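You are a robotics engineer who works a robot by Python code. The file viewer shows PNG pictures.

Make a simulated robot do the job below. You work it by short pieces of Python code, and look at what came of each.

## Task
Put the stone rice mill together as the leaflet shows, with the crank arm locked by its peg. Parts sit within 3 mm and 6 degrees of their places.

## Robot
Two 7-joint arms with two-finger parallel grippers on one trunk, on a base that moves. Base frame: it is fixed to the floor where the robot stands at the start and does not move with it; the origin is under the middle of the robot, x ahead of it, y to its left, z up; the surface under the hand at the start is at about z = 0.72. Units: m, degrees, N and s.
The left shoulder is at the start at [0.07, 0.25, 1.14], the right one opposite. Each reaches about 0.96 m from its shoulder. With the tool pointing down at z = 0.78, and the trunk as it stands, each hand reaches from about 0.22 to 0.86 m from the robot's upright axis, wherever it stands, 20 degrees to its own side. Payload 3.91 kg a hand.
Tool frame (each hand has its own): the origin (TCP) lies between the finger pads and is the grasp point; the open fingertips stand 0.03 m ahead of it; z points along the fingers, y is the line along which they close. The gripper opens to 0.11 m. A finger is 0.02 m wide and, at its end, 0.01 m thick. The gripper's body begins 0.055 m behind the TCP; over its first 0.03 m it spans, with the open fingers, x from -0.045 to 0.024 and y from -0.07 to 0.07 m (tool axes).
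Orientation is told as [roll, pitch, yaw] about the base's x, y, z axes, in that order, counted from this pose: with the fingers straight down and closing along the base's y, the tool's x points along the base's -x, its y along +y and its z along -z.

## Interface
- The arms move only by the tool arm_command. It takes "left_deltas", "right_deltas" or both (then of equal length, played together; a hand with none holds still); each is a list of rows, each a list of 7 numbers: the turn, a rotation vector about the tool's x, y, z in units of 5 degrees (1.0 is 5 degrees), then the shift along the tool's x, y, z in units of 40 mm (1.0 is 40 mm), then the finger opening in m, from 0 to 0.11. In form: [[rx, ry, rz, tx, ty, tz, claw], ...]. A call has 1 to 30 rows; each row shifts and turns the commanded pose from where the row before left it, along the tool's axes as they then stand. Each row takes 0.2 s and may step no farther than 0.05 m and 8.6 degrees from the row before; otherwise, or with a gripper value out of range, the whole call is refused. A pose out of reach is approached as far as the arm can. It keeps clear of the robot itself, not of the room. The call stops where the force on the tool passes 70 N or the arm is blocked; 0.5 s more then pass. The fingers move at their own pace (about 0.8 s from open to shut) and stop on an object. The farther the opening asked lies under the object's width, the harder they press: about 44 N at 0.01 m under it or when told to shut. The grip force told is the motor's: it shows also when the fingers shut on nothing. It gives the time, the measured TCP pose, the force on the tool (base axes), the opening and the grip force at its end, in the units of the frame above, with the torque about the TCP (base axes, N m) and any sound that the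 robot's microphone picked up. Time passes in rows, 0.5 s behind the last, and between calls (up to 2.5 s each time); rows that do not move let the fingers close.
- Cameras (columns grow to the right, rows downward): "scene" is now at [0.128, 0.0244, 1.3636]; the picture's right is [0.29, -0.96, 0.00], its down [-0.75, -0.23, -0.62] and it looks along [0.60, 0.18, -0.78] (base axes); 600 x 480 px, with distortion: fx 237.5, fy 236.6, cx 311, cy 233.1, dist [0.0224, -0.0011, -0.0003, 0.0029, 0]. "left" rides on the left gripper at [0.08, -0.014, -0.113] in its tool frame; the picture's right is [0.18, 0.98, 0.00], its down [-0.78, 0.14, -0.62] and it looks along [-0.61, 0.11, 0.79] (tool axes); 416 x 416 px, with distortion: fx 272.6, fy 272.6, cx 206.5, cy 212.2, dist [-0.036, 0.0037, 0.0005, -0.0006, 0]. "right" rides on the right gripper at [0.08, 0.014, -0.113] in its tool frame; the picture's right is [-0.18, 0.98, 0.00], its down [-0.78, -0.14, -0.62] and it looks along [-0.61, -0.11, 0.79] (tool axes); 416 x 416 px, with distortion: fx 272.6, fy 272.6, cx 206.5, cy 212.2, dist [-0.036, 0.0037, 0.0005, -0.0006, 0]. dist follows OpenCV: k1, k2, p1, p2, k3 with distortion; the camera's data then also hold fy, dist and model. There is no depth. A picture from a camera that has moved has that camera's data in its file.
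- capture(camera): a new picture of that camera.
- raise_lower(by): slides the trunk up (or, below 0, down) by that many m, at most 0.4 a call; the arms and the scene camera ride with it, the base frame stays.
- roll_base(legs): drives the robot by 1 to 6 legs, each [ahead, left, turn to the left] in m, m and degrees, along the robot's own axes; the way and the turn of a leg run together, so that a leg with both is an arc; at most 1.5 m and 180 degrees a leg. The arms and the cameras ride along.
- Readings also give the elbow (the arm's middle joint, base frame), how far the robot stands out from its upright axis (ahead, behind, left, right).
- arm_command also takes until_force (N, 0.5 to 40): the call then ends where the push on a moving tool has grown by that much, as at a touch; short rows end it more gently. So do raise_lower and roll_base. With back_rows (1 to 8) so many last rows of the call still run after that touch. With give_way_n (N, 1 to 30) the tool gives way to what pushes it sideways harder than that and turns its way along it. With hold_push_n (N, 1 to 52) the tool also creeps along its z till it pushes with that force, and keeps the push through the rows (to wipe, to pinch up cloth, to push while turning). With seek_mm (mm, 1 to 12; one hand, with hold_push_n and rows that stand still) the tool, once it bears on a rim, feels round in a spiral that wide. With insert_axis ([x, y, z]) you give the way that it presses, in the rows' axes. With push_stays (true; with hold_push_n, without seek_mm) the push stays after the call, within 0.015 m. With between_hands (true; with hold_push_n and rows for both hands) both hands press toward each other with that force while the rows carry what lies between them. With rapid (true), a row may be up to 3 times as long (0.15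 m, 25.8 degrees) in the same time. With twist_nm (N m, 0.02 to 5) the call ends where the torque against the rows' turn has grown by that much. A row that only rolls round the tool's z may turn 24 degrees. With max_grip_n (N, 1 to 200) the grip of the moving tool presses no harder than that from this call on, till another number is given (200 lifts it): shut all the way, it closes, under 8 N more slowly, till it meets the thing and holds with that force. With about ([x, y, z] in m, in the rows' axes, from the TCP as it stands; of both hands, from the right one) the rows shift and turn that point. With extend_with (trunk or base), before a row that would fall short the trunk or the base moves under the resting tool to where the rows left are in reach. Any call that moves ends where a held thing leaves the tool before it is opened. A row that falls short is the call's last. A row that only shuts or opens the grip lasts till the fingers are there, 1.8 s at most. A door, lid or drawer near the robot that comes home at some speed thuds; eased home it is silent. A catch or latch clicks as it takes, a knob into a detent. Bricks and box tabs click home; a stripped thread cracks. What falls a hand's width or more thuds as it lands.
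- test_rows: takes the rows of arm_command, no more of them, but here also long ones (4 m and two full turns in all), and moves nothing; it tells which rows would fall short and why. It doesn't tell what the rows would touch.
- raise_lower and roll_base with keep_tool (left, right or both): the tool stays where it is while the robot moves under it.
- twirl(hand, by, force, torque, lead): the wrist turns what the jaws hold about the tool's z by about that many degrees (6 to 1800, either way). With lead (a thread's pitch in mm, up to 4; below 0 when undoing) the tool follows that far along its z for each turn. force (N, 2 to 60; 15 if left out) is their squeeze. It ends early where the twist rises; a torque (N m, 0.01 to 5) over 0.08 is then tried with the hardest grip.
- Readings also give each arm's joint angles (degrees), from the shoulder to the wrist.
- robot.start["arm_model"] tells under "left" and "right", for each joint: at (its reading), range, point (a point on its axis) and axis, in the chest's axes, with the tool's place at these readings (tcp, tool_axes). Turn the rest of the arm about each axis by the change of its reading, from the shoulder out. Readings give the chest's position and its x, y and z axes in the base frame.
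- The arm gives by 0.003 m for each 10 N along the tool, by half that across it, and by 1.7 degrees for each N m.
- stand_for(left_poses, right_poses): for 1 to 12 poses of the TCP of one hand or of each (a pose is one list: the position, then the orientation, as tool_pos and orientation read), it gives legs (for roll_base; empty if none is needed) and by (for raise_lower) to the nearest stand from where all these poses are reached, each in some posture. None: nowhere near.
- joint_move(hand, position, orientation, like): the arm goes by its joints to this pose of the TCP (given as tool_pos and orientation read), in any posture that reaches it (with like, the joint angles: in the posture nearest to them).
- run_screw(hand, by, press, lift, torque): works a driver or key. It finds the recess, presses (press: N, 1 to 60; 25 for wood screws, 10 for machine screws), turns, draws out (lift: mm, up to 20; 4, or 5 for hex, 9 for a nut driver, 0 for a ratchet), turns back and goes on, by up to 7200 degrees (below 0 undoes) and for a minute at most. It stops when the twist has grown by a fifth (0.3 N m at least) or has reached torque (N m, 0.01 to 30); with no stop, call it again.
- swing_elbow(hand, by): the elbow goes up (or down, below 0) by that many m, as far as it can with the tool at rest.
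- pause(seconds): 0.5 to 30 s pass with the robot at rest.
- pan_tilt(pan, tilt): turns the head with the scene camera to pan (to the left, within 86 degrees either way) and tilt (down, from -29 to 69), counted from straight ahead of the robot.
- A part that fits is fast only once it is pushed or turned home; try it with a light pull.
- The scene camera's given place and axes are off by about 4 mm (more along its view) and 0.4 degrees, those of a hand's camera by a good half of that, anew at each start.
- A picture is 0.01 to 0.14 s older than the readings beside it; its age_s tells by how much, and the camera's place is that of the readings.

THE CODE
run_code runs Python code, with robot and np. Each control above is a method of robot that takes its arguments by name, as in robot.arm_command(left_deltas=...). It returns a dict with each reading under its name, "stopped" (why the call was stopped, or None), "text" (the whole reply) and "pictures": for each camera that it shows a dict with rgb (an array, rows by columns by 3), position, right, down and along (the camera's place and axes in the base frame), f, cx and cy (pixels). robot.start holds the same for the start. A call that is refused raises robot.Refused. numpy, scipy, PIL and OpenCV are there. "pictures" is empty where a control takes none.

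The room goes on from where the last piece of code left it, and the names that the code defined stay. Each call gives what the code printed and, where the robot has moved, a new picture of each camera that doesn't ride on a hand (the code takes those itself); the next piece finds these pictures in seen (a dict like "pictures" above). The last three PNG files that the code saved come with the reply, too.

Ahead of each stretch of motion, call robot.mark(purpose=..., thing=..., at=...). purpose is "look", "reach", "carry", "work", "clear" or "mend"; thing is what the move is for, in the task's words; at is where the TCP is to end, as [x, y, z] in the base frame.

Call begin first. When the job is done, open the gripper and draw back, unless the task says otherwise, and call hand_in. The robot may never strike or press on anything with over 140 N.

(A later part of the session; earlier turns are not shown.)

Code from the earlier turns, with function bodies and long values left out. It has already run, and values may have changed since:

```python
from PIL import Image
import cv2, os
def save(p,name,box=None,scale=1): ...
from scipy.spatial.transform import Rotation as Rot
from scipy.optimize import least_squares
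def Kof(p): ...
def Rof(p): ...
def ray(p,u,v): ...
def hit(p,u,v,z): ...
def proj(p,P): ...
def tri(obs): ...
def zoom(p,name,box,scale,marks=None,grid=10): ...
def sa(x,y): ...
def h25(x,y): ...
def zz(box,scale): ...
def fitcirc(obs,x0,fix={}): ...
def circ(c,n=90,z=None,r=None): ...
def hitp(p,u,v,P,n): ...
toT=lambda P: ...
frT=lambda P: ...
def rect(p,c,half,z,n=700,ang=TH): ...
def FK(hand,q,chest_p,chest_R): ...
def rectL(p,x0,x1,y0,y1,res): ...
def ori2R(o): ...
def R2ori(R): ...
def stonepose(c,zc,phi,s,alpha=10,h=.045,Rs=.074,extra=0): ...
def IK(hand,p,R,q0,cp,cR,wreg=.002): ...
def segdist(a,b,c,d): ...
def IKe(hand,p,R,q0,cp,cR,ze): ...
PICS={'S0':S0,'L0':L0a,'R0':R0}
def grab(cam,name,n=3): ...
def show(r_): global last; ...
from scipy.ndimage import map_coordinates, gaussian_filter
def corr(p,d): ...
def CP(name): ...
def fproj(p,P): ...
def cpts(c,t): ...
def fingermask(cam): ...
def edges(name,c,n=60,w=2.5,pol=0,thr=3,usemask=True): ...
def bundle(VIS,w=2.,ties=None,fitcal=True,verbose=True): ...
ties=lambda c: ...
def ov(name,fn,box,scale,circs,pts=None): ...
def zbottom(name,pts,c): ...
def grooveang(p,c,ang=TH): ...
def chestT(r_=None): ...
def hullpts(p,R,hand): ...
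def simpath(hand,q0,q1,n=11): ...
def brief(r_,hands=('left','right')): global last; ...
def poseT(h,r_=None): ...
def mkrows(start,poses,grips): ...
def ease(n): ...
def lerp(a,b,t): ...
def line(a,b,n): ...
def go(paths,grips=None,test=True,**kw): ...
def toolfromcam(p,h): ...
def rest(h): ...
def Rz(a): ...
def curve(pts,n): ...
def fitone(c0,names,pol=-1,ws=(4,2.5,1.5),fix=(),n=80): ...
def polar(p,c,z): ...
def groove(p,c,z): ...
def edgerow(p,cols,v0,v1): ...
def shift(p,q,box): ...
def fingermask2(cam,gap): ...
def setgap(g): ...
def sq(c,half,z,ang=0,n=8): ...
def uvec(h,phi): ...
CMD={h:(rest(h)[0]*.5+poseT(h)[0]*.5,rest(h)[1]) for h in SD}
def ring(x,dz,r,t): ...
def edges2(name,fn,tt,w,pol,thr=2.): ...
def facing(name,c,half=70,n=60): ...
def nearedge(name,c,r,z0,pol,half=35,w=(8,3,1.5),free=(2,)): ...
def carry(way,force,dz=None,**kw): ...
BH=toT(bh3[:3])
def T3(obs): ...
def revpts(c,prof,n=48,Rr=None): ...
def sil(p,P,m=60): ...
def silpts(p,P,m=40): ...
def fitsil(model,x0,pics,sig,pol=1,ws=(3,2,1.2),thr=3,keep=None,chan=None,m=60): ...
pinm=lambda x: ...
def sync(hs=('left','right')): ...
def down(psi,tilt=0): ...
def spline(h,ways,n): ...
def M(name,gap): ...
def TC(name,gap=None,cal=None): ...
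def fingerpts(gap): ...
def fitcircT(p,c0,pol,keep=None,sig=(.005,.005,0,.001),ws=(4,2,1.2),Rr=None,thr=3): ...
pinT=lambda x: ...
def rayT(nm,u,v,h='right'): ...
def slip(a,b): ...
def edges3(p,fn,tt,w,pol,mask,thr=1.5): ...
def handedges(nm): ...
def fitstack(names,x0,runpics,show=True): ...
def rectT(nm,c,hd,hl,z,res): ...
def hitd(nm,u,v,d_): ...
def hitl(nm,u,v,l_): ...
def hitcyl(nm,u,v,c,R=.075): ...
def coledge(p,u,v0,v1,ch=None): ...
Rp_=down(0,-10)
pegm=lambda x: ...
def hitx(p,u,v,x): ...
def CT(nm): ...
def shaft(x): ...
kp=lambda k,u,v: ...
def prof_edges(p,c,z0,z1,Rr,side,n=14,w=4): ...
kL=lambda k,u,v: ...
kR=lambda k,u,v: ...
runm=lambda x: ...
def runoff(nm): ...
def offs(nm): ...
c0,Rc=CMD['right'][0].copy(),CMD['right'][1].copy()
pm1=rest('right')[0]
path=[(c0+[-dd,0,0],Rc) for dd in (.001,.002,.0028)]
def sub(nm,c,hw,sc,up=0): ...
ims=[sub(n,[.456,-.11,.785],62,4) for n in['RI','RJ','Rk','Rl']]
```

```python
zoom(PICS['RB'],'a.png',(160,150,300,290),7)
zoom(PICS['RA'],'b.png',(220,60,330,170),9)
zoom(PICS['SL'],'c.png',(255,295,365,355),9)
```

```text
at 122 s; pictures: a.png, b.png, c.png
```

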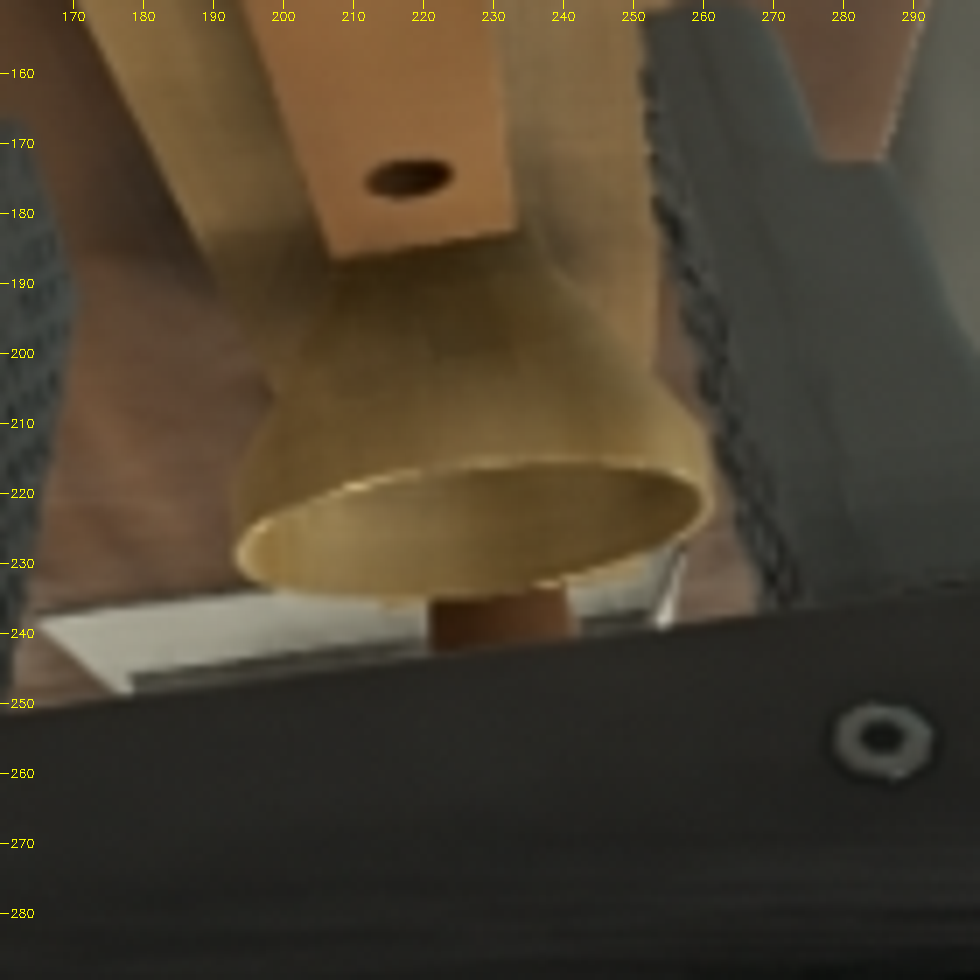

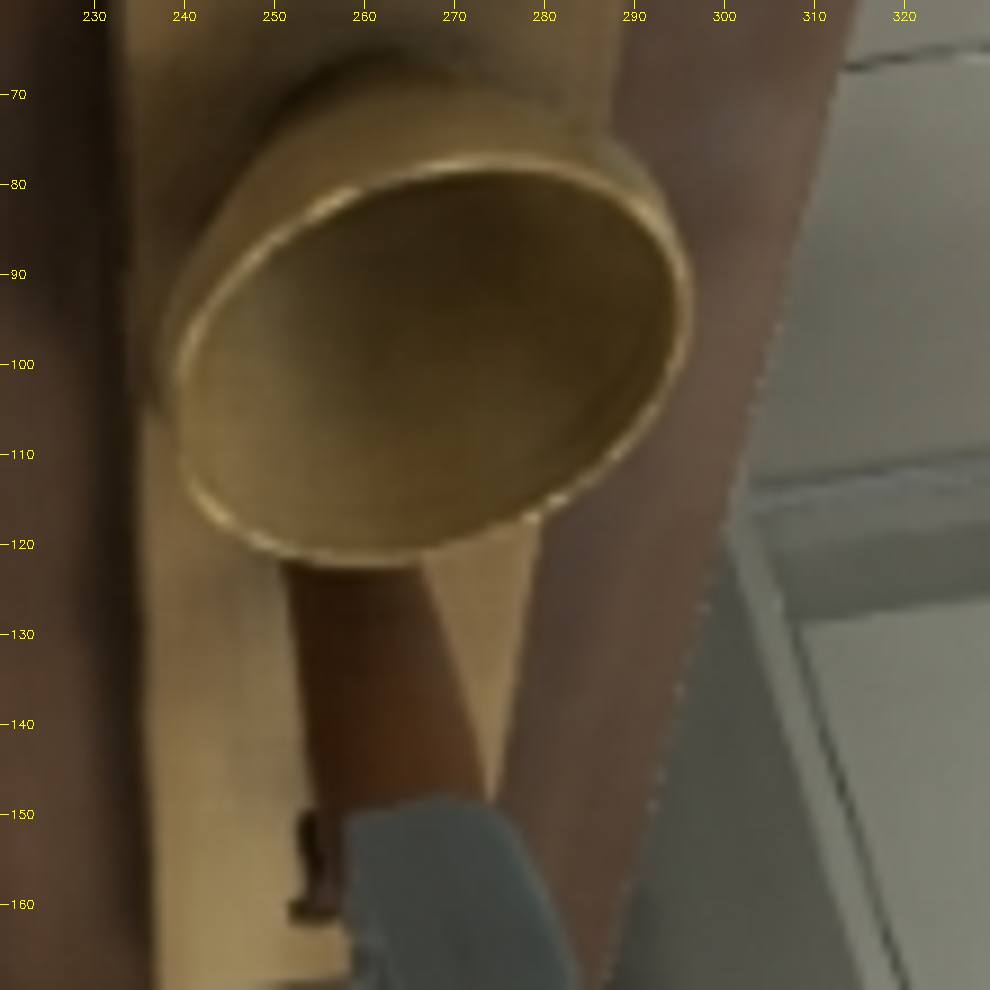

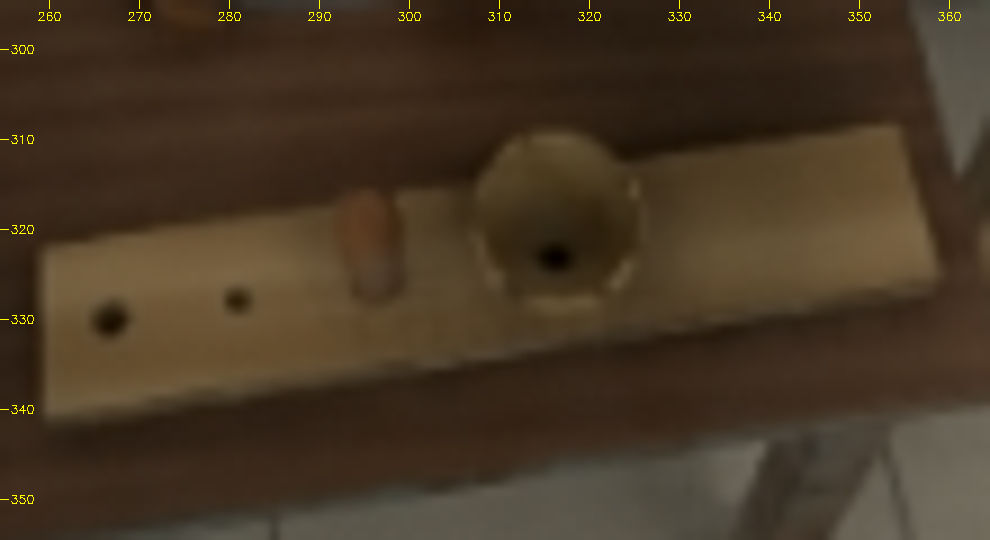

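```python
def fitridge(c0,pics,ws=(5,3,1.5),keep=None,fix=(),thr=4):
    c=np.array(c0,float);idx=[i for i in range(4) if i not in fix];t=np.linspace(0,2*np.pi,72,endpoint=False)
    cp=lambda c,t:np.c_[c[0]+c[3]*np.cos(t),c[1]+c[3]*np.sin(t),np.full(len(t),c[2])]
    for w in ws:
        E=[]
        for k,p in enumerate(pics):
            g=gaussian_filter(p['rgb'].astype(float)[...,:2].mean(2),.5);uv=fproj(p,cp(c,t));tg=fproj(p,cp(c,t+.01))-uv;tg/=np.linalg.norm(tg,axis=1)[:,None];nr=np.c_[tg[:,1],-tg[:,0]];s=np.arange(-w,w+.01,.1);o=[]
            for a,(u,v) in enumerate(uv):
                if not(4<u<g.shape[1]-5 and 4<v<g.shape[0]-5) or (p.get('mask') is not None and not p['mask'][int(v),int(u)]):continue
                pr=lambda o_:map_coordinates(g,[v+(s+o_)*nr[a,1],u+(s+o_)*nr[a,0]],order=1)
                d=np.minimum(pr(0)-pr(1.6),pr(0)-pr(-1.6));j=d.argmax()
                if 0<j<len(s)-1 and d[j]>thr:o.append(np.r_[t[a],uv[a]+s[j]*nr[a],nr[a]])
            if o:E.append((p,np.array(o)))
        def res(x):
            cc=c.copy();cc[idx]=x
            return np.concatenate([((fproj(p,cp(cc,e[:,0]))-e[:,1:3])*e[:,3:5]).sum(1) for p,e in E])
        s_=least_squares(res,c[idx],loss='cauchy',f_scale=.4,x_scale=.001);c[idx]=s_.x
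    return c,[len(e) for p,e in E],np.median(np.abs(s_.fun))
P3=[CT('RA'),CT('RB'),CT('RI')]
print(tri([(P3[0],268,100),(P3[1],227,225)]))
FR,n_,e=fitridge([.457,-.189,.787,.035],P3);print(FR.round(4),n_,e)
hm=lambda x:revpts(np.r_[x[0],x[1],0],[(.742,x[2]),(x[4],x[3]),(x[5],x[6]),(x[7],x[8])])
PH=[CT('RI'),CT('RJ')]
PH[0]['mask']=fingermask2('R',.0402);PH[1]['mask']=fingermask2('R',.0336)
x,n_,e=fitsil(hm,[.457,-.11,.012,.014,.785,.815,.0135,.826,.008],PH,[.003,.003,.002,.002,.01,.005,.002,.003,.002],pol=0,m=100,ws=(4,3,2,1.2),thr=2)
print(x.round(4),n_,e);HX=x
zoom(PICS['RI'],'a.png',(0,100,170,240),6,np.vstack([silpts(PH[0],hm(x),80),fproj(PH[0],revpts(FR[:3],[(0,FR[3])])),fproj(PH[0],revpts(np.r_[x[:2],x[7]],[(0,x[8])],20))]))
zoom(PICS['RB'],'b.png',(160,150,300,290),7,np.vstack([silpts(P3[1],hm(x),80),fproj(P3[1],revpts(FR[:3],[(0,FR[3]),(-.01,FR[3])]))]))
```

```text
(array([ 0.4569, -0.1916,  0.7875]), [0.0002, 0.0002])
[ 0.4575 -0.1903  0.7884  0.0352] [62, 41, 41] 0.23860639343216997
[ 0.4573 -0.1106  0.0111  0.0145  0.7865  0.8183  0.0135  0.8284  0.0089] [66, 46] 0.26210064058028343
at 122 s; pictures: a.png, b.png
```

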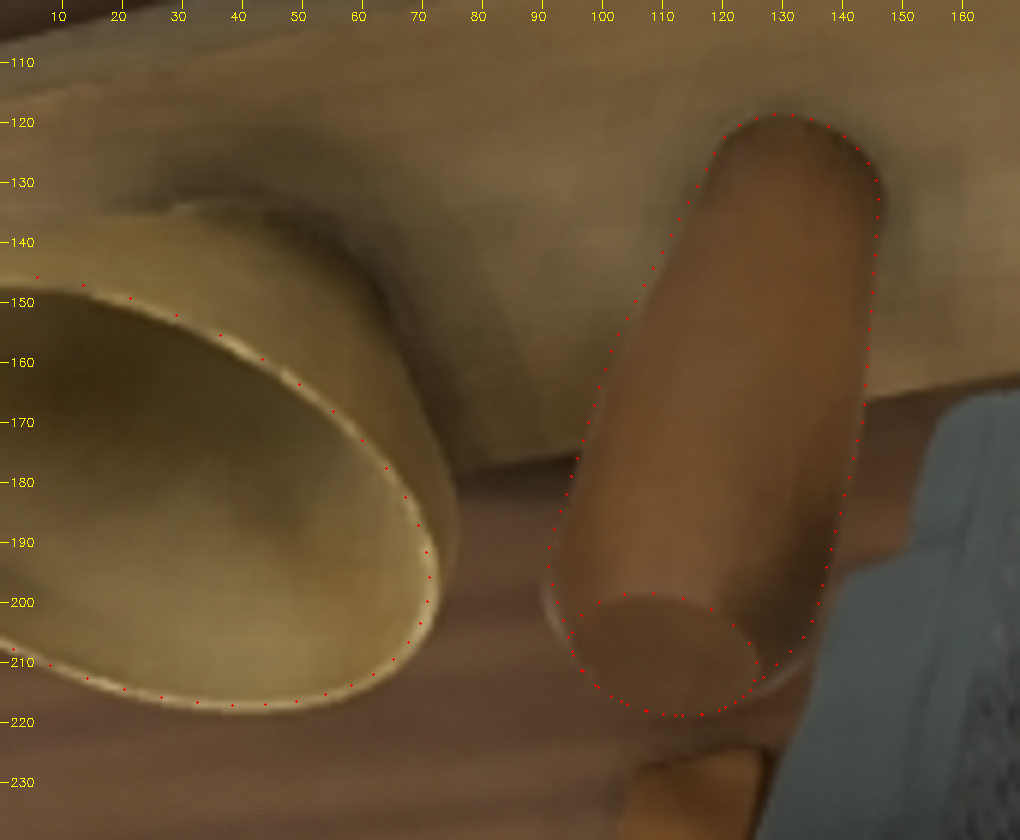

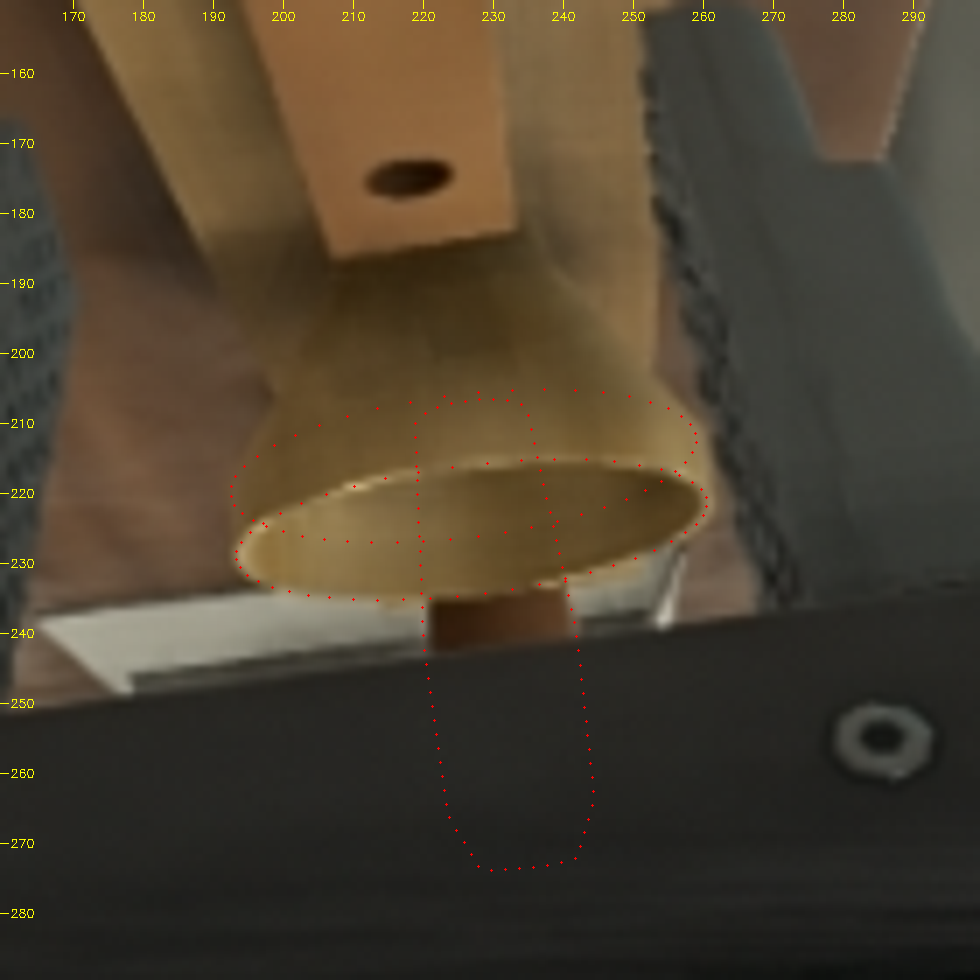

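```python
c0,Rc=CMD['right'][0].copy(),CMD['right'][1].copy()
c1=c0+[.0045,0,0]
robot.mark(purpose='clear',thing='locking peg',at=list(frT(c1+[0,0,.03])))
r=go({'right':[(c1,Rc),(c1,Rc),(c1+[0,0,.008],Rc),(c1+[-.002,0,.024],Rc)]},{'right':[0,.034,.036,.04]})
grab('right','RQ');grab('left','LQ')
zoom(PICS['LQ'],'b.png',(120,100,310,260),5.3);zoom(PICS['RQ'],'a.png',(120,60,300,240),5.3)
offs('LQ');print(rest('right')[0]-CMD['right'][0])
```

```text
t 123.0 stopped: None
["right joints allow a turn about the tool's z of: [80.0, -250.0]"]
right pT [ 0.618  -0.1112  1.0387] oriT [ 0.5 -9.6  0. ] F_T [-0.   0.3  0. ] M_T [ 0.01 -0.    0.01] gap 0.0405 0.0
   q [34.3, 4.2, -47.1, 82.9, 21.0, -96.4, 45.9] elb [ 0.331 -0.375  1.159] leaflet clr 0.309 chest z 1.481
    right meas-cmd mm [-2.4 -0.1  1.3] rot [0.  0.1 0.4]
LQ base [-0.7  0.9] bed-base [ 1.1 -0.6] runner-base [-0.1 -0.5]
[-0.001   0.0014  0.0011]
at 123 s; pictures: scene, b.png, a.png
```

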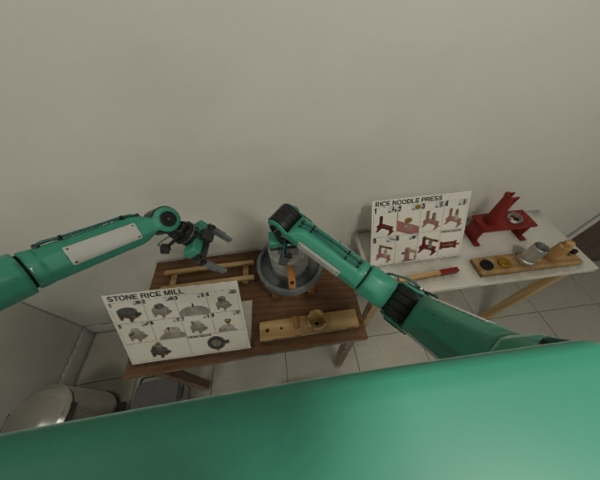

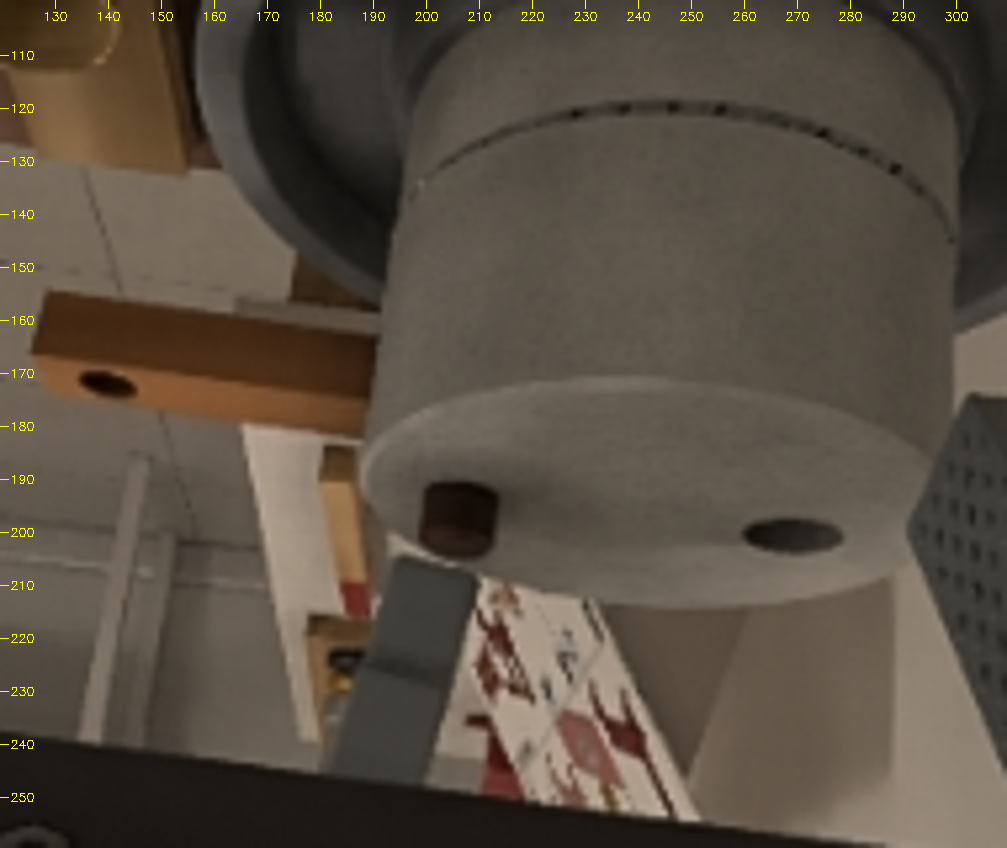

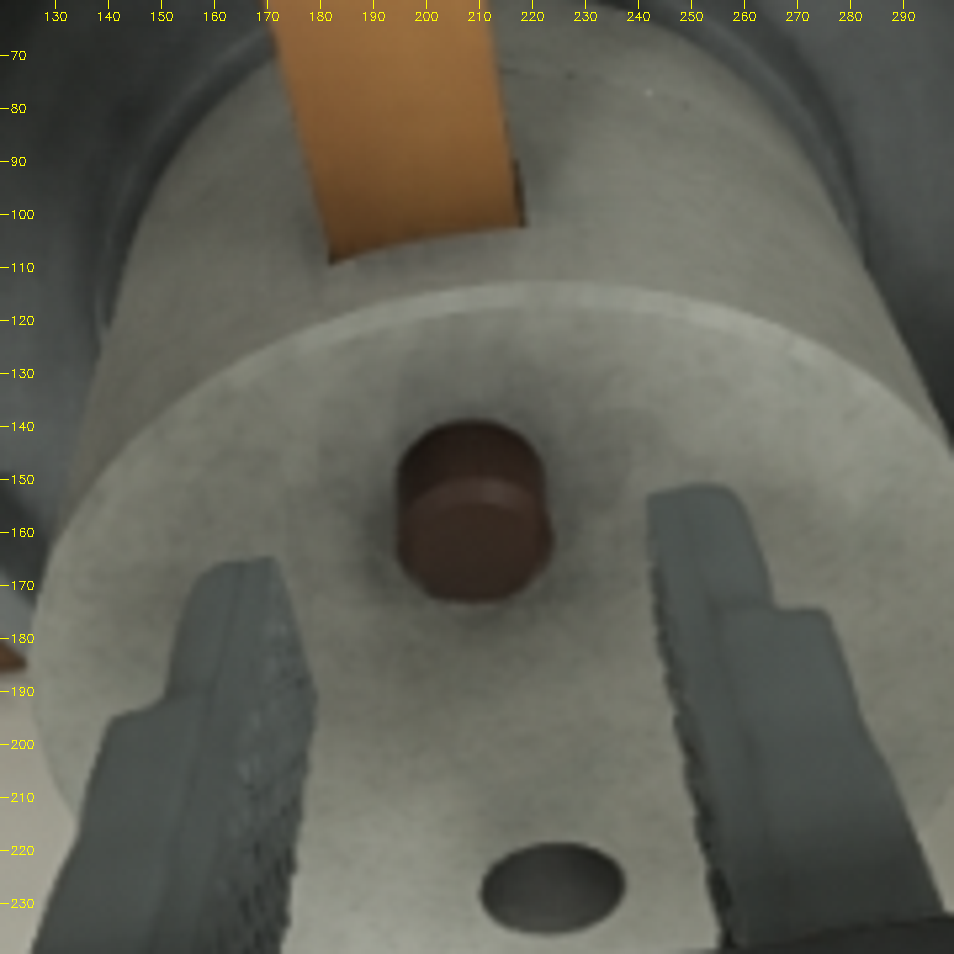

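```python
P2=[CT('RQ'),CT('LQ')]
pm2=lambda x:revpts(np.r_[x[0],x[1],0],[(x[3],x[4]),(x[2]-.0015,x[4]),(x[2],x[4]-.0015)])
x,n_,e=fitsil(pm2,[.6295,-.1115,.996,.981,.0095],P2,[.003,.003,.003,.003,.002],pol=1);print('peg',x.round(4),n_,e)
sync(('right',))
tg=np.array([.4552-.0005,-.1098-.0003,.8190])
robot.mark(purpose='reach',thing='handle',at=list(frT(tg)))
path=spline('right',[(np.array([.56,-.111,1.043]),Rp_),(np.array([.49,-.1105,1.015]),Rp_),(np.array([.458,-.1101,.95]),Rp_),(np.array([tg[0],tg[1],.885]),Rp_),(tg,Rp_)],15)
print(np.array([p[0] for p in path]).round(3))
r=go({'right':path},{'right':list(np.linspace(.042,.05,6))})
grab('right','RR');grab('left','LR')
zoom(PICS['RR'],'a.png',(60,60,330,270),3.7);zoom(PICS['LR'],'b.png',(0,0,220,220),4.5)
print(rest('right'))
```

```text
peg [ 0.6288 -0.1098  0.9953  0.981   0.0097] [60, 60] 0.1869990433950393
[[ 0.611 -0.111  1.04 ]
 [ 0.59  -0.111  1.042]
 [ 0.565 -0.111  1.043]
 [ 0.539 -0.111  1.04 ]
 [ 0.513 -0.111  1.03 ]
 [ 0.492 -0.111  1.016]
 [ 0.476 -0.11   0.999]
 [ 0.464 -0.11   0.974]
 [ 0.458 -0.11   0.948]
 [ 0.456 -0.11   0.923]
 [ 0.455 -0.11   0.896]
 [ 0.455 -0.11   0.871]
 [ 0.455 -0.11   0.845]
 [ 0.455 -0.11   0.825]
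 [ 0.455 -0.11   0.819]]
t 126.4 stopped: None
["right joints allow a turn about the tool's z of: [100.0, -290.0]"]
right pT [ 0.4562 -0.1104  0.816 ] oriT [ -0.  -10.1  -0.1] F_T [-0.2 -0.3 -0.1] M_T [ 0.04  0.03 -0.01] gap 0.0505 0.1
   q [14.0, 7.6, -57.7, 76.8, 7.6, -72.5, 55.3] elb [ 0.2   -0.395  1.098] leaflet clr 0.23 chest z 1.481
    right meas-cmd mm [ 1.5 -0.3 -3. ] rot [-0.  -0.1 -0.1]
(array([ 0.4557, -0.1107,  0.816 ]), array([[-0.9844,  0.0005,  0.1759],
       [ 0.0006,  1.    ,  0.0005],
       [-0.1759,  0.0006, -0.9844]]))
at 126 s; pictures: scene, a.png, b.png
```

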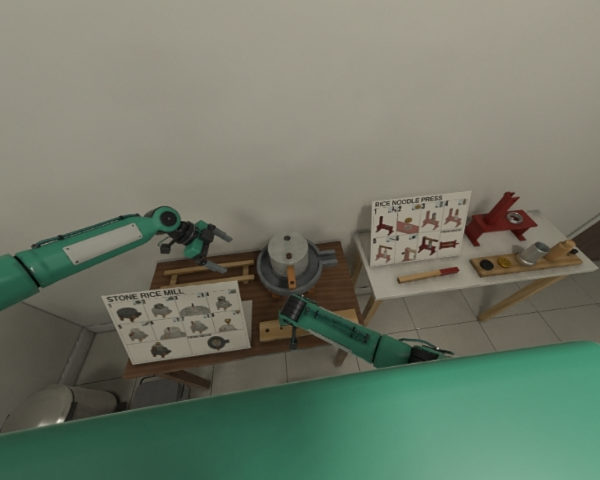

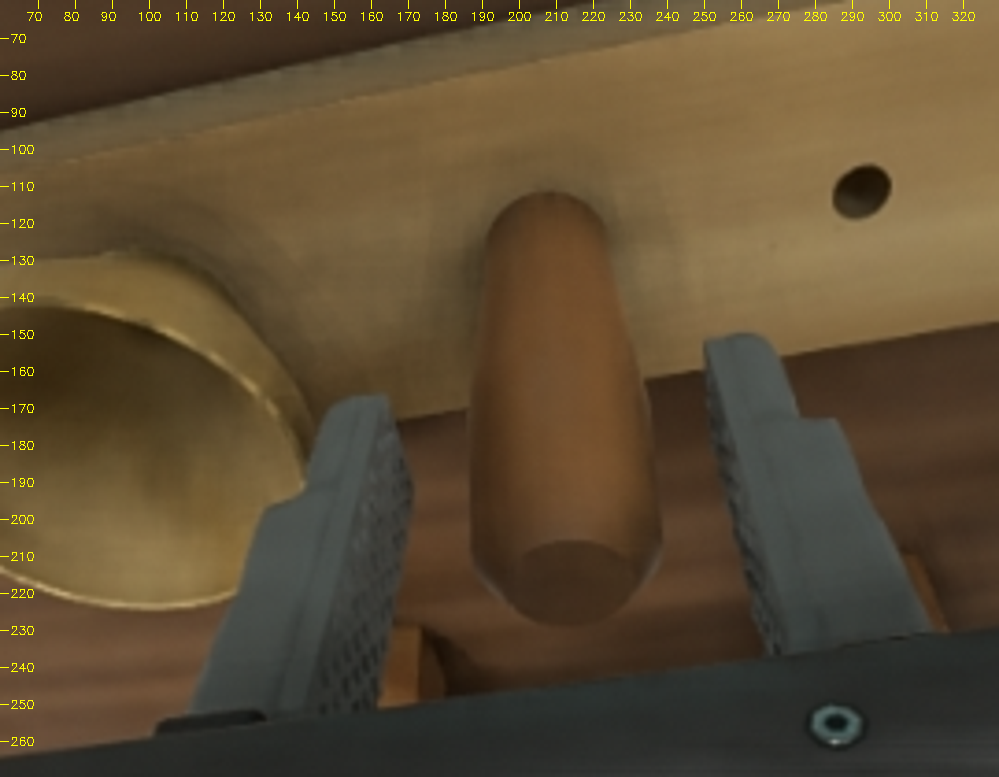

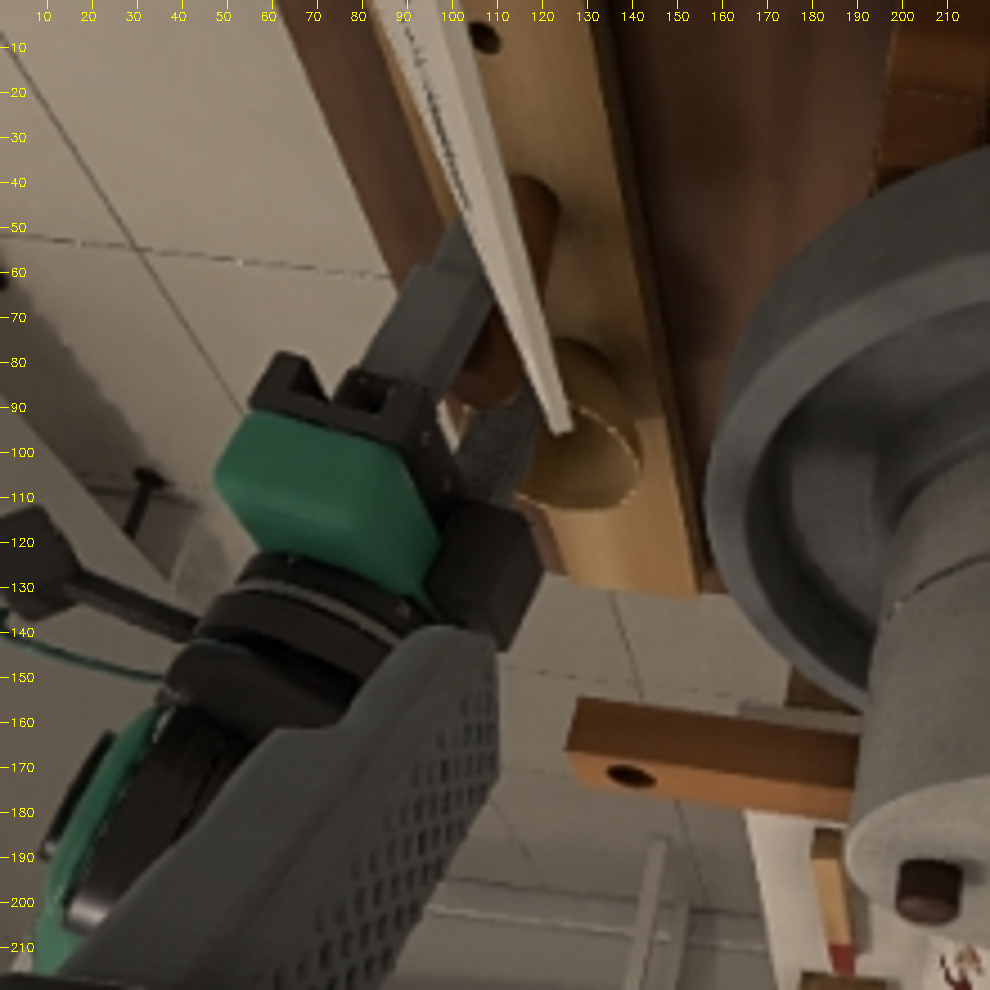

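```python
robot.mark(purpose='reach',thing='handle',at=list(frT(CMD['right'][0])))
r=go({'right':[CMD['right']]},{'right':0.0},max_grip_n=45)
grab('right','RS');grab('left','LS')
pL=CT('LS')
for z in(.962,.9635):
    h_,n_,e=fitcircT(pL,np.r_[hit(pL,139.7,172,z),.007],1,sig=(.005,.005,0,.001),ws=(1.5,1.2));print(h_.round(4),n_,e)
print(hitl('LS',139.7,172,-.1125).round(4))
zoom(PICS['RS'],'a.png',(150,90,280,240),6.5)
print(rest('right'))
```

```text
t 127.4 stopped: None
["right joints allow a turn about the tool's z of: [100.0, -290.0]"]
right pT [ 0.4567 -0.1101  0.8163] oriT [  0.  -10.   -0.2] F_T [-0.2  1.1  0.3] M_T [ 0.08  0.03 -0.01] gap 0.0267 43.8
   q [14.1, 7.5, -57.6, 76.8, 7.9, -72.6, 55.1] elb [ 0.201 -0.395  1.098] leaflet clr 0.229 chest z 1.481
    right meas-cmd mm [ 2.   0.  -2.7] rot [ 0.  -0.  -0.2]
[ 0.5357 -0.1116  0.962   0.0073] [60] 0.16526400226674284
[ 0.5365 -0.1083  0.9635  0.0072] [60] 0.15561970783767543
[ 0.5352 -0.1125  0.9614]
(array([ 0.4568, -0.1104,  0.8172]), array([[-0.9852,  0.0015,  0.1715],
       [ 0.0019,  1.    ,  0.0017],
       [-0.1715,  0.002 , -0.9852]]))
at 127 s; pictures: scene, a.png
```

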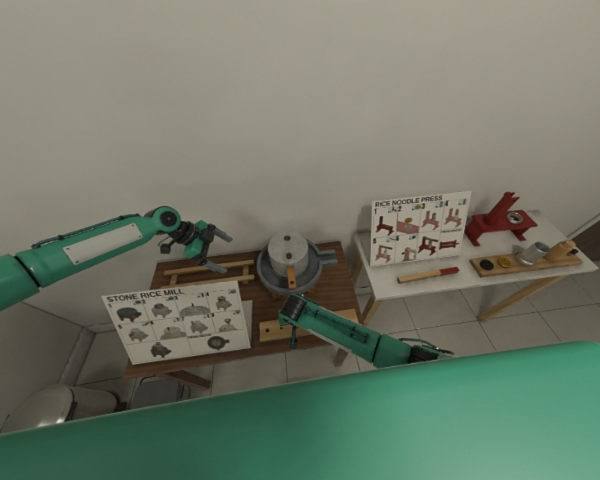

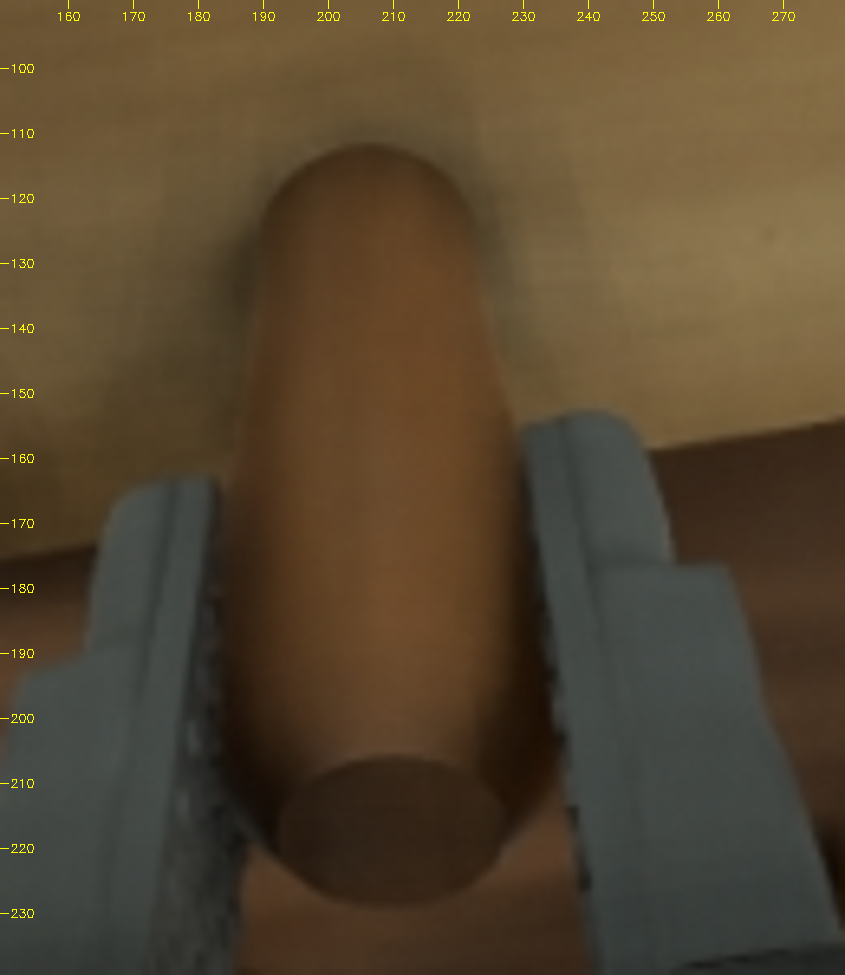

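```python
c0=CMD['right'][0].copy()
hov=np.array([.5337,-.1122,1.072])
robot.mark(purpose='carry',thing='handle',at=list(frT(hov)))
path=spline('right',[(c0+[0,0,.09],Rp_),(np.array([.461,-.1104,1.02]),Rp_),(np.array([.486,-.1112,1.07]),Rp_),(np.array([.513,-.1118,1.079]),Rp_),(hov,Rp_)],15)
print(np.array([p[0] for p in path]).round(3))
r=go({'right':path})
grab('right','RT_');grab('left','LT');grab('scene','ST')
zoom(PICS['RT_'],'a.png',(150,50,270,190),7)
zoom(PICS['LT'],'b.png',(100,140,200,240),10)
```

```text
[[ 0.455 -0.11   0.826]
 [ 0.455 -0.11   0.845]
 [ 0.455 -0.11   0.868]
 [ 0.455 -0.11   0.892]
 [ 0.455 -0.11   0.915]
 [ 0.455 -0.11   0.939]
 [ 0.456 -0.11   0.963]
 [ 0.458 -0.11   0.986]
 [ 0.46  -0.11   1.009]
 [ 0.464 -0.11   1.032]
 [ 0.474 -0.111  1.056]
 [ 0.488 -0.111  1.072]
 [ 0.511 -0.112  1.079]
 [ 0.528 -0.112  1.075]
 [ 0.534 -0.112  1.072]]
t 130.8 stopped: None
["right joints allow a turn about the tool's z of: [80.0, -270.0]"]
right pT [ 0.5338 -0.1138  1.0693] oriT [ -0.2 -10.3  -0. ] F_T [-0.2  0.5 -0.4] M_T [ 0.03  0.   -0.02] gap 0.0267 43.9
   q [27.4, 7.0, -48.9, 100.6, 17.9, -106.3, 51.8] elb [ 0.288 -0.394  1.134] leaflet clr 0.337 chest z 1.481
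    right meas-cmd mm [ 0.1 -1.6 -2.7] rot [-0.2  -0.3  -0.04]
at 131 s; pictures: scene, a.png, b.png
```

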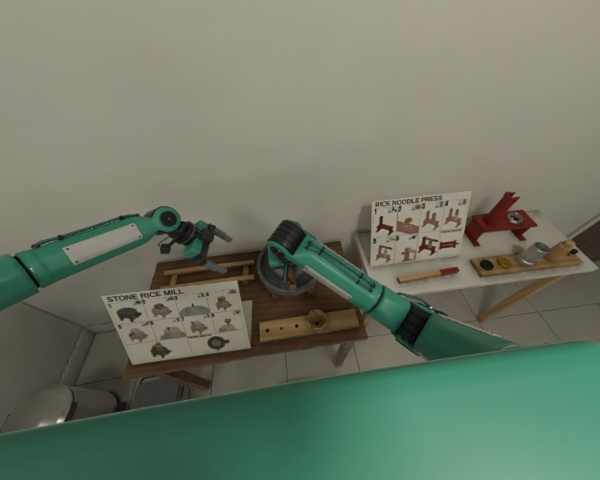

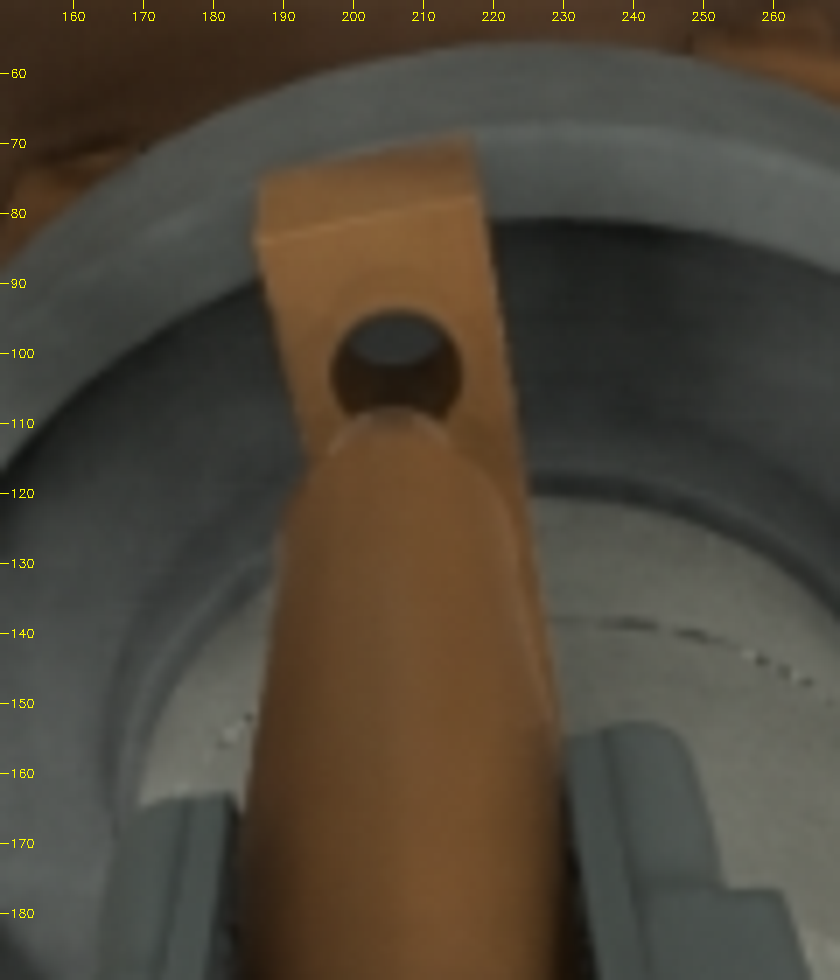

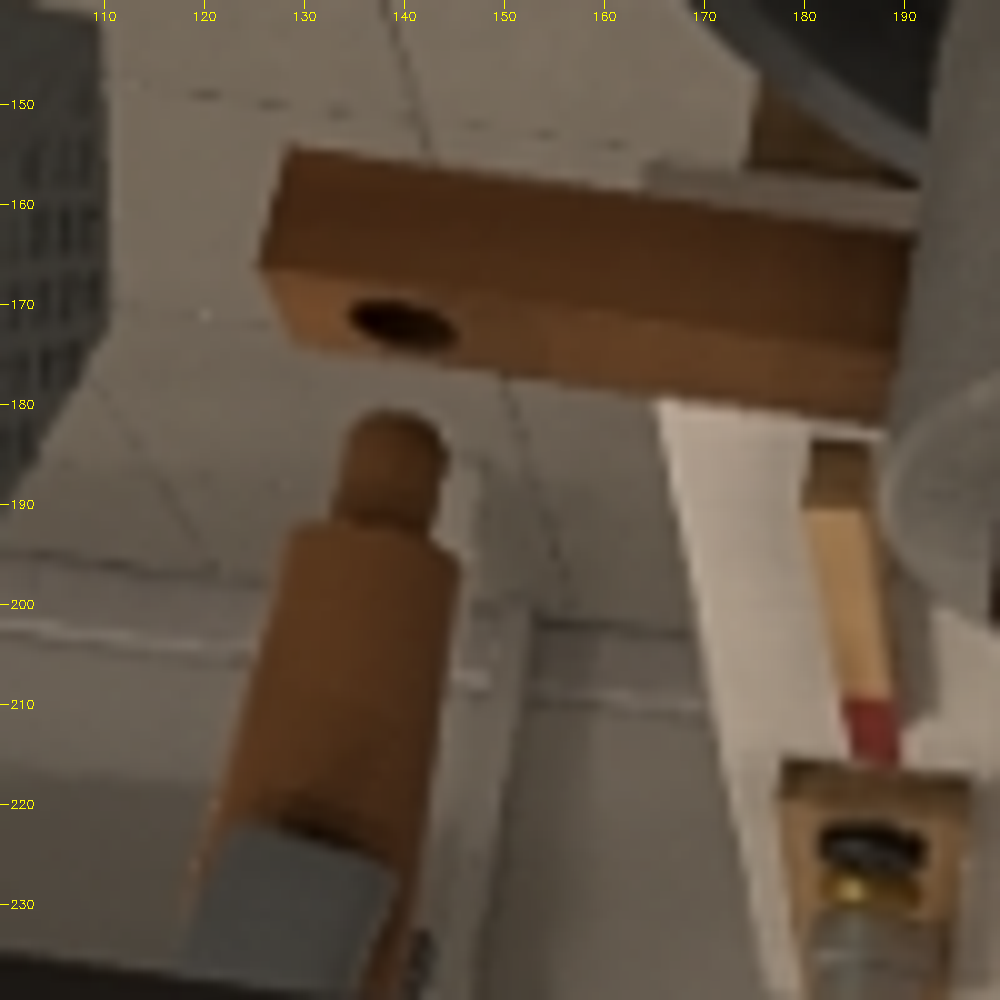

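```python
pR,pL=CT('RT_'),CT('LT')
X,e=tri([(pR,206,103),(pL,139.8,172)]);print(X,e)
hR,nR,eR=fitcircT(pR,np.r_[hit(pR,206,103,X[2]),.0073],1,sig=(.005,.005,0,.001),ws=(2,1.5,1.2),keep=lambda k,u,v:v<108)
hL,nL,eL=fitcircT(pL,np.r_[hit(pL,139.8,172,X[2]),.0073],1,sig=(.005,.005,0,.001),ws=(1.5,1.2))
print(hR.round(4),nR,eR,hL.round(4),nL,eL)
pL2=dict(pL,position=pL['position']+(hR[:3]-hL[:3]))
# joint: tenon (left) and body (left+right)
def tenon(x):
    return revpts(np.array(x[:3]),[(0,x[3]-.0015),(.003,x[3]),(.03,x[3])],48,Rot.from_rotvec([x[4],x[5],0]).as_matrix())
def body(x):
    return revpts(np.array(x[:3]),[(0,x[3]),(x[7],x[6]),(.076,x[8]),(.086,.009)],48,Rot.from_rotvec([x[4],x[5],0]).as_matrix())
pR['mask']=fingermask2('R',.0267)
x0=np.r_[hR[0],hR[1],.994,.0115,0,0,.0142,.04,.0135]
kb=lambda k,u,v:(v>118 and not(u>215 and v<152)) if k==0 else (v<219 and not(131<u<144 and v<196))
xb,n_,e=fitsil(body,x0,[pR,pL2],[.003,.003,.003,.001,.03,.03,.0005,.01,.0005],pol=0,keep=kb,m=150,ws=(3,2,1.2),thr=2)
print('body',xb.round(4),np.degrees(xb[4:6]),n_,e)
xt,n_,e=fitsil(tenon,np.r_[xb[0],xb[1],.977,.0068,xb[4],xb[5]],[pL2],[.003,0,.003,.001,0,0],pol=1,keep=lambda k,u,v:v<191,m=100,ws=(2,1.2))
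print('tenon',xt.round(4),n_,e,'tip-hole',((xt[:3]-hR[:3])*1000).round(2))
xt2,n_,e=fitsil(tenon,xt,[pR],[0,.003,0,0,0,0],pol=0,keep=lambda k,u,v:v<114,m=200,ws=(2,1.2));print(xt2.round(4),n_,e)
zoom(PICS['RT_'],'a.png',(175,85,245,165),12,np.vstack([silpts(pR,body(xb),150),silpts(pR,tenon(xt),40),fproj(pR,revpts(hR[:3],[(0,hR[3])],16))]))
zoom(PICS['LT'],'b.png',(105,160,165,230),13,np.vstack([silpts(pL2,body(xb),100),silpts(pL2,tenon(xt),40),fproj(pL2,revpts(hR[:3],[(0,hR[3])],16))]))
```

```text
[ 0.5353 -0.1124  0.9615] [0.0, 0.0]
[ 0.5353 -0.1122  0.9615  0.0075] [42] 0.12942663394885429 [ 0.5353 -0.113   0.9615  0.0075] [60] 0.17787015150454183
body [ 0.5372 -0.1137  0.9938  0.011   0.0034 -0.0027  0.014   0.0454  0.0135] [ 0.1972 -0.1535] [40, 50] 0.169992896207244
tenon [ 0.5373 -0.1137  0.9756  0.0068  0.0034 -0.0027] [44] 0.1419884614475014 tip-hole [ 1.99 -1.48 14.16]
[ 0.5373 -0.1133  0.9756  0.0068  0.0034 -0.0027] [47] 0.3271261748189347
at 131 s; pictures: a.png, b.png
```

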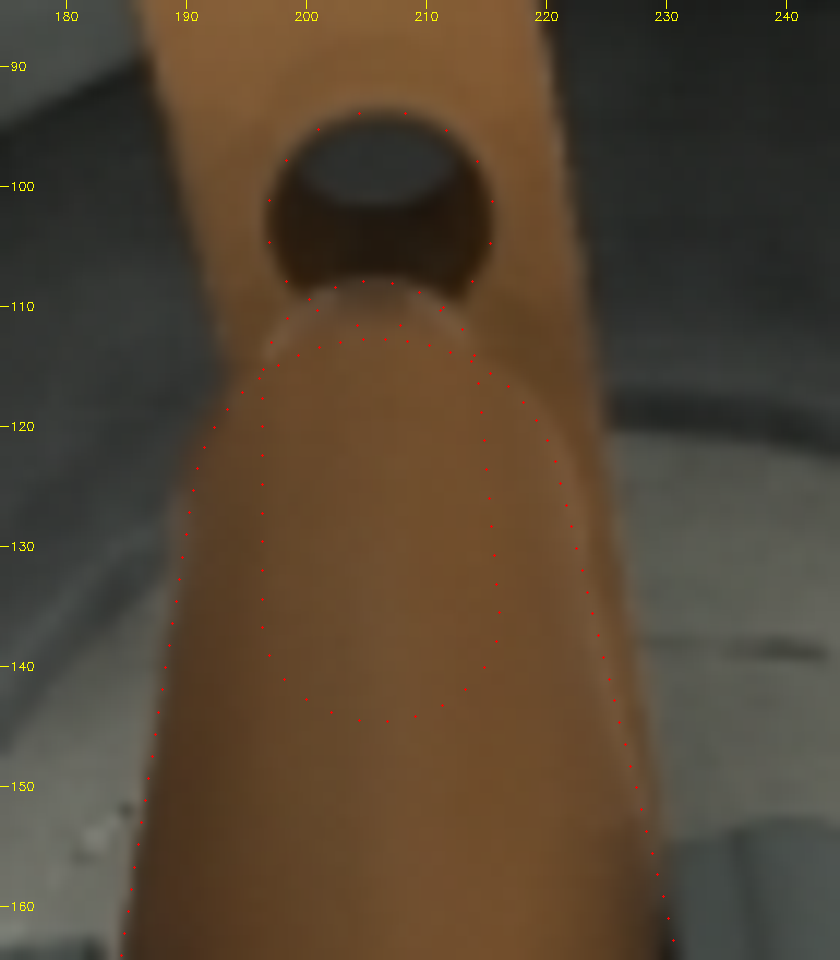

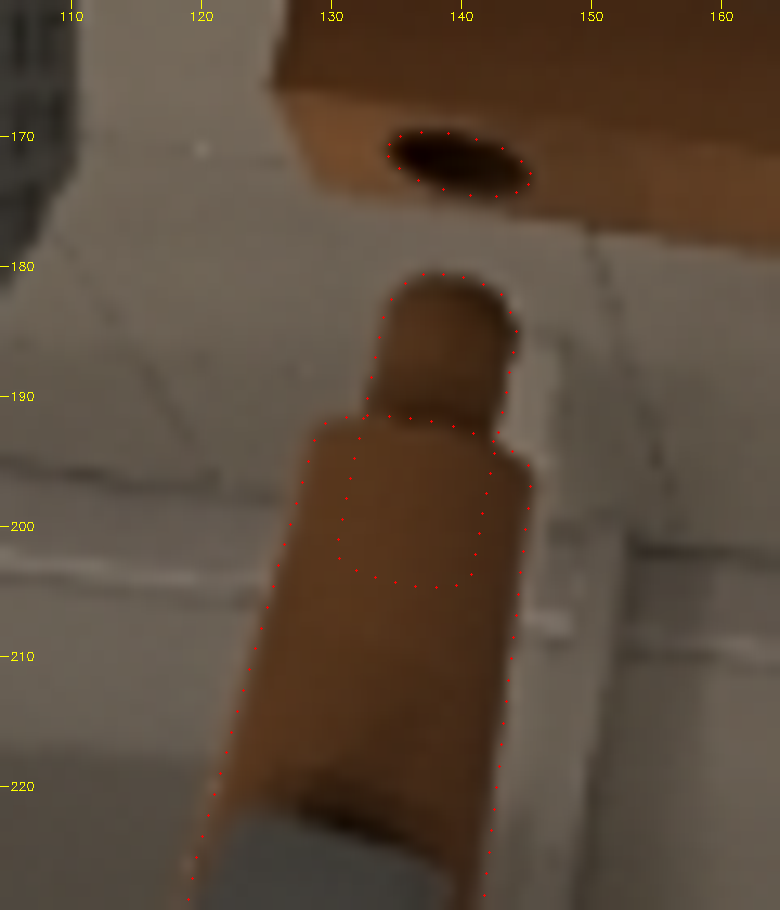

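```python
c0=CMD['right'][0].copy();c1=c0+[-.002,.0013,0];pm0=rest('right')[0]
robot.mark(purpose='carry',thing='handle',at=list(frT(pm0+[-.002,.0013,-.0323])))
path=[(c1+[0,0,-dz],Rp_) for dz in (.005,.011,.017,.023,.028,.032,.035,.038)]
r=go({'right':path},until_force=8)
print('moved',((rest('right')[0]-pm0)*1000).round(2))
grab('right','RU');grab('left','LU')
zoom(PICS['RU'],'a.png',(150,50,270,190),7)
zoom(PICS['LU'],'b.png',(100,140,220,240),8.5)
```

```text
t 133.3 stopped: stopped in row 8 (right hand): the force on the tool changed by as much as was asked; the commanded pose now lies on the row's line, as far along as the tool got
["right joints allow a turn about the tool's z of: [80.0, -270.0]", "stopped in row 8 (right hand): the force on the tool changed by as much as was asked; the commanded pose now lies on the row's line, as far along as the tool got"]
right pT [ 0.5325 -0.1107  1.0364] oriT [ -0.2 -10.3  -0.1] F_T [0.1 0.4 0. ] M_T [-0.03 -0.12 -0.02] gap 0.0267 43.8
   q [25.6, 7.1, -50.0, 97.7, 16.3, -101.9, 51.6] elb [ 0.277 -0.395  1.128] leaflet clr 0.31 chest z 1.481
    right meas-cmd mm [0.8 0.2 2.4] rot [-0.2  -0.3  -0.14]
moved [ -3.04   4.07 -32.67]
at 133 s; pictures: scene, a.png, b.png
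```

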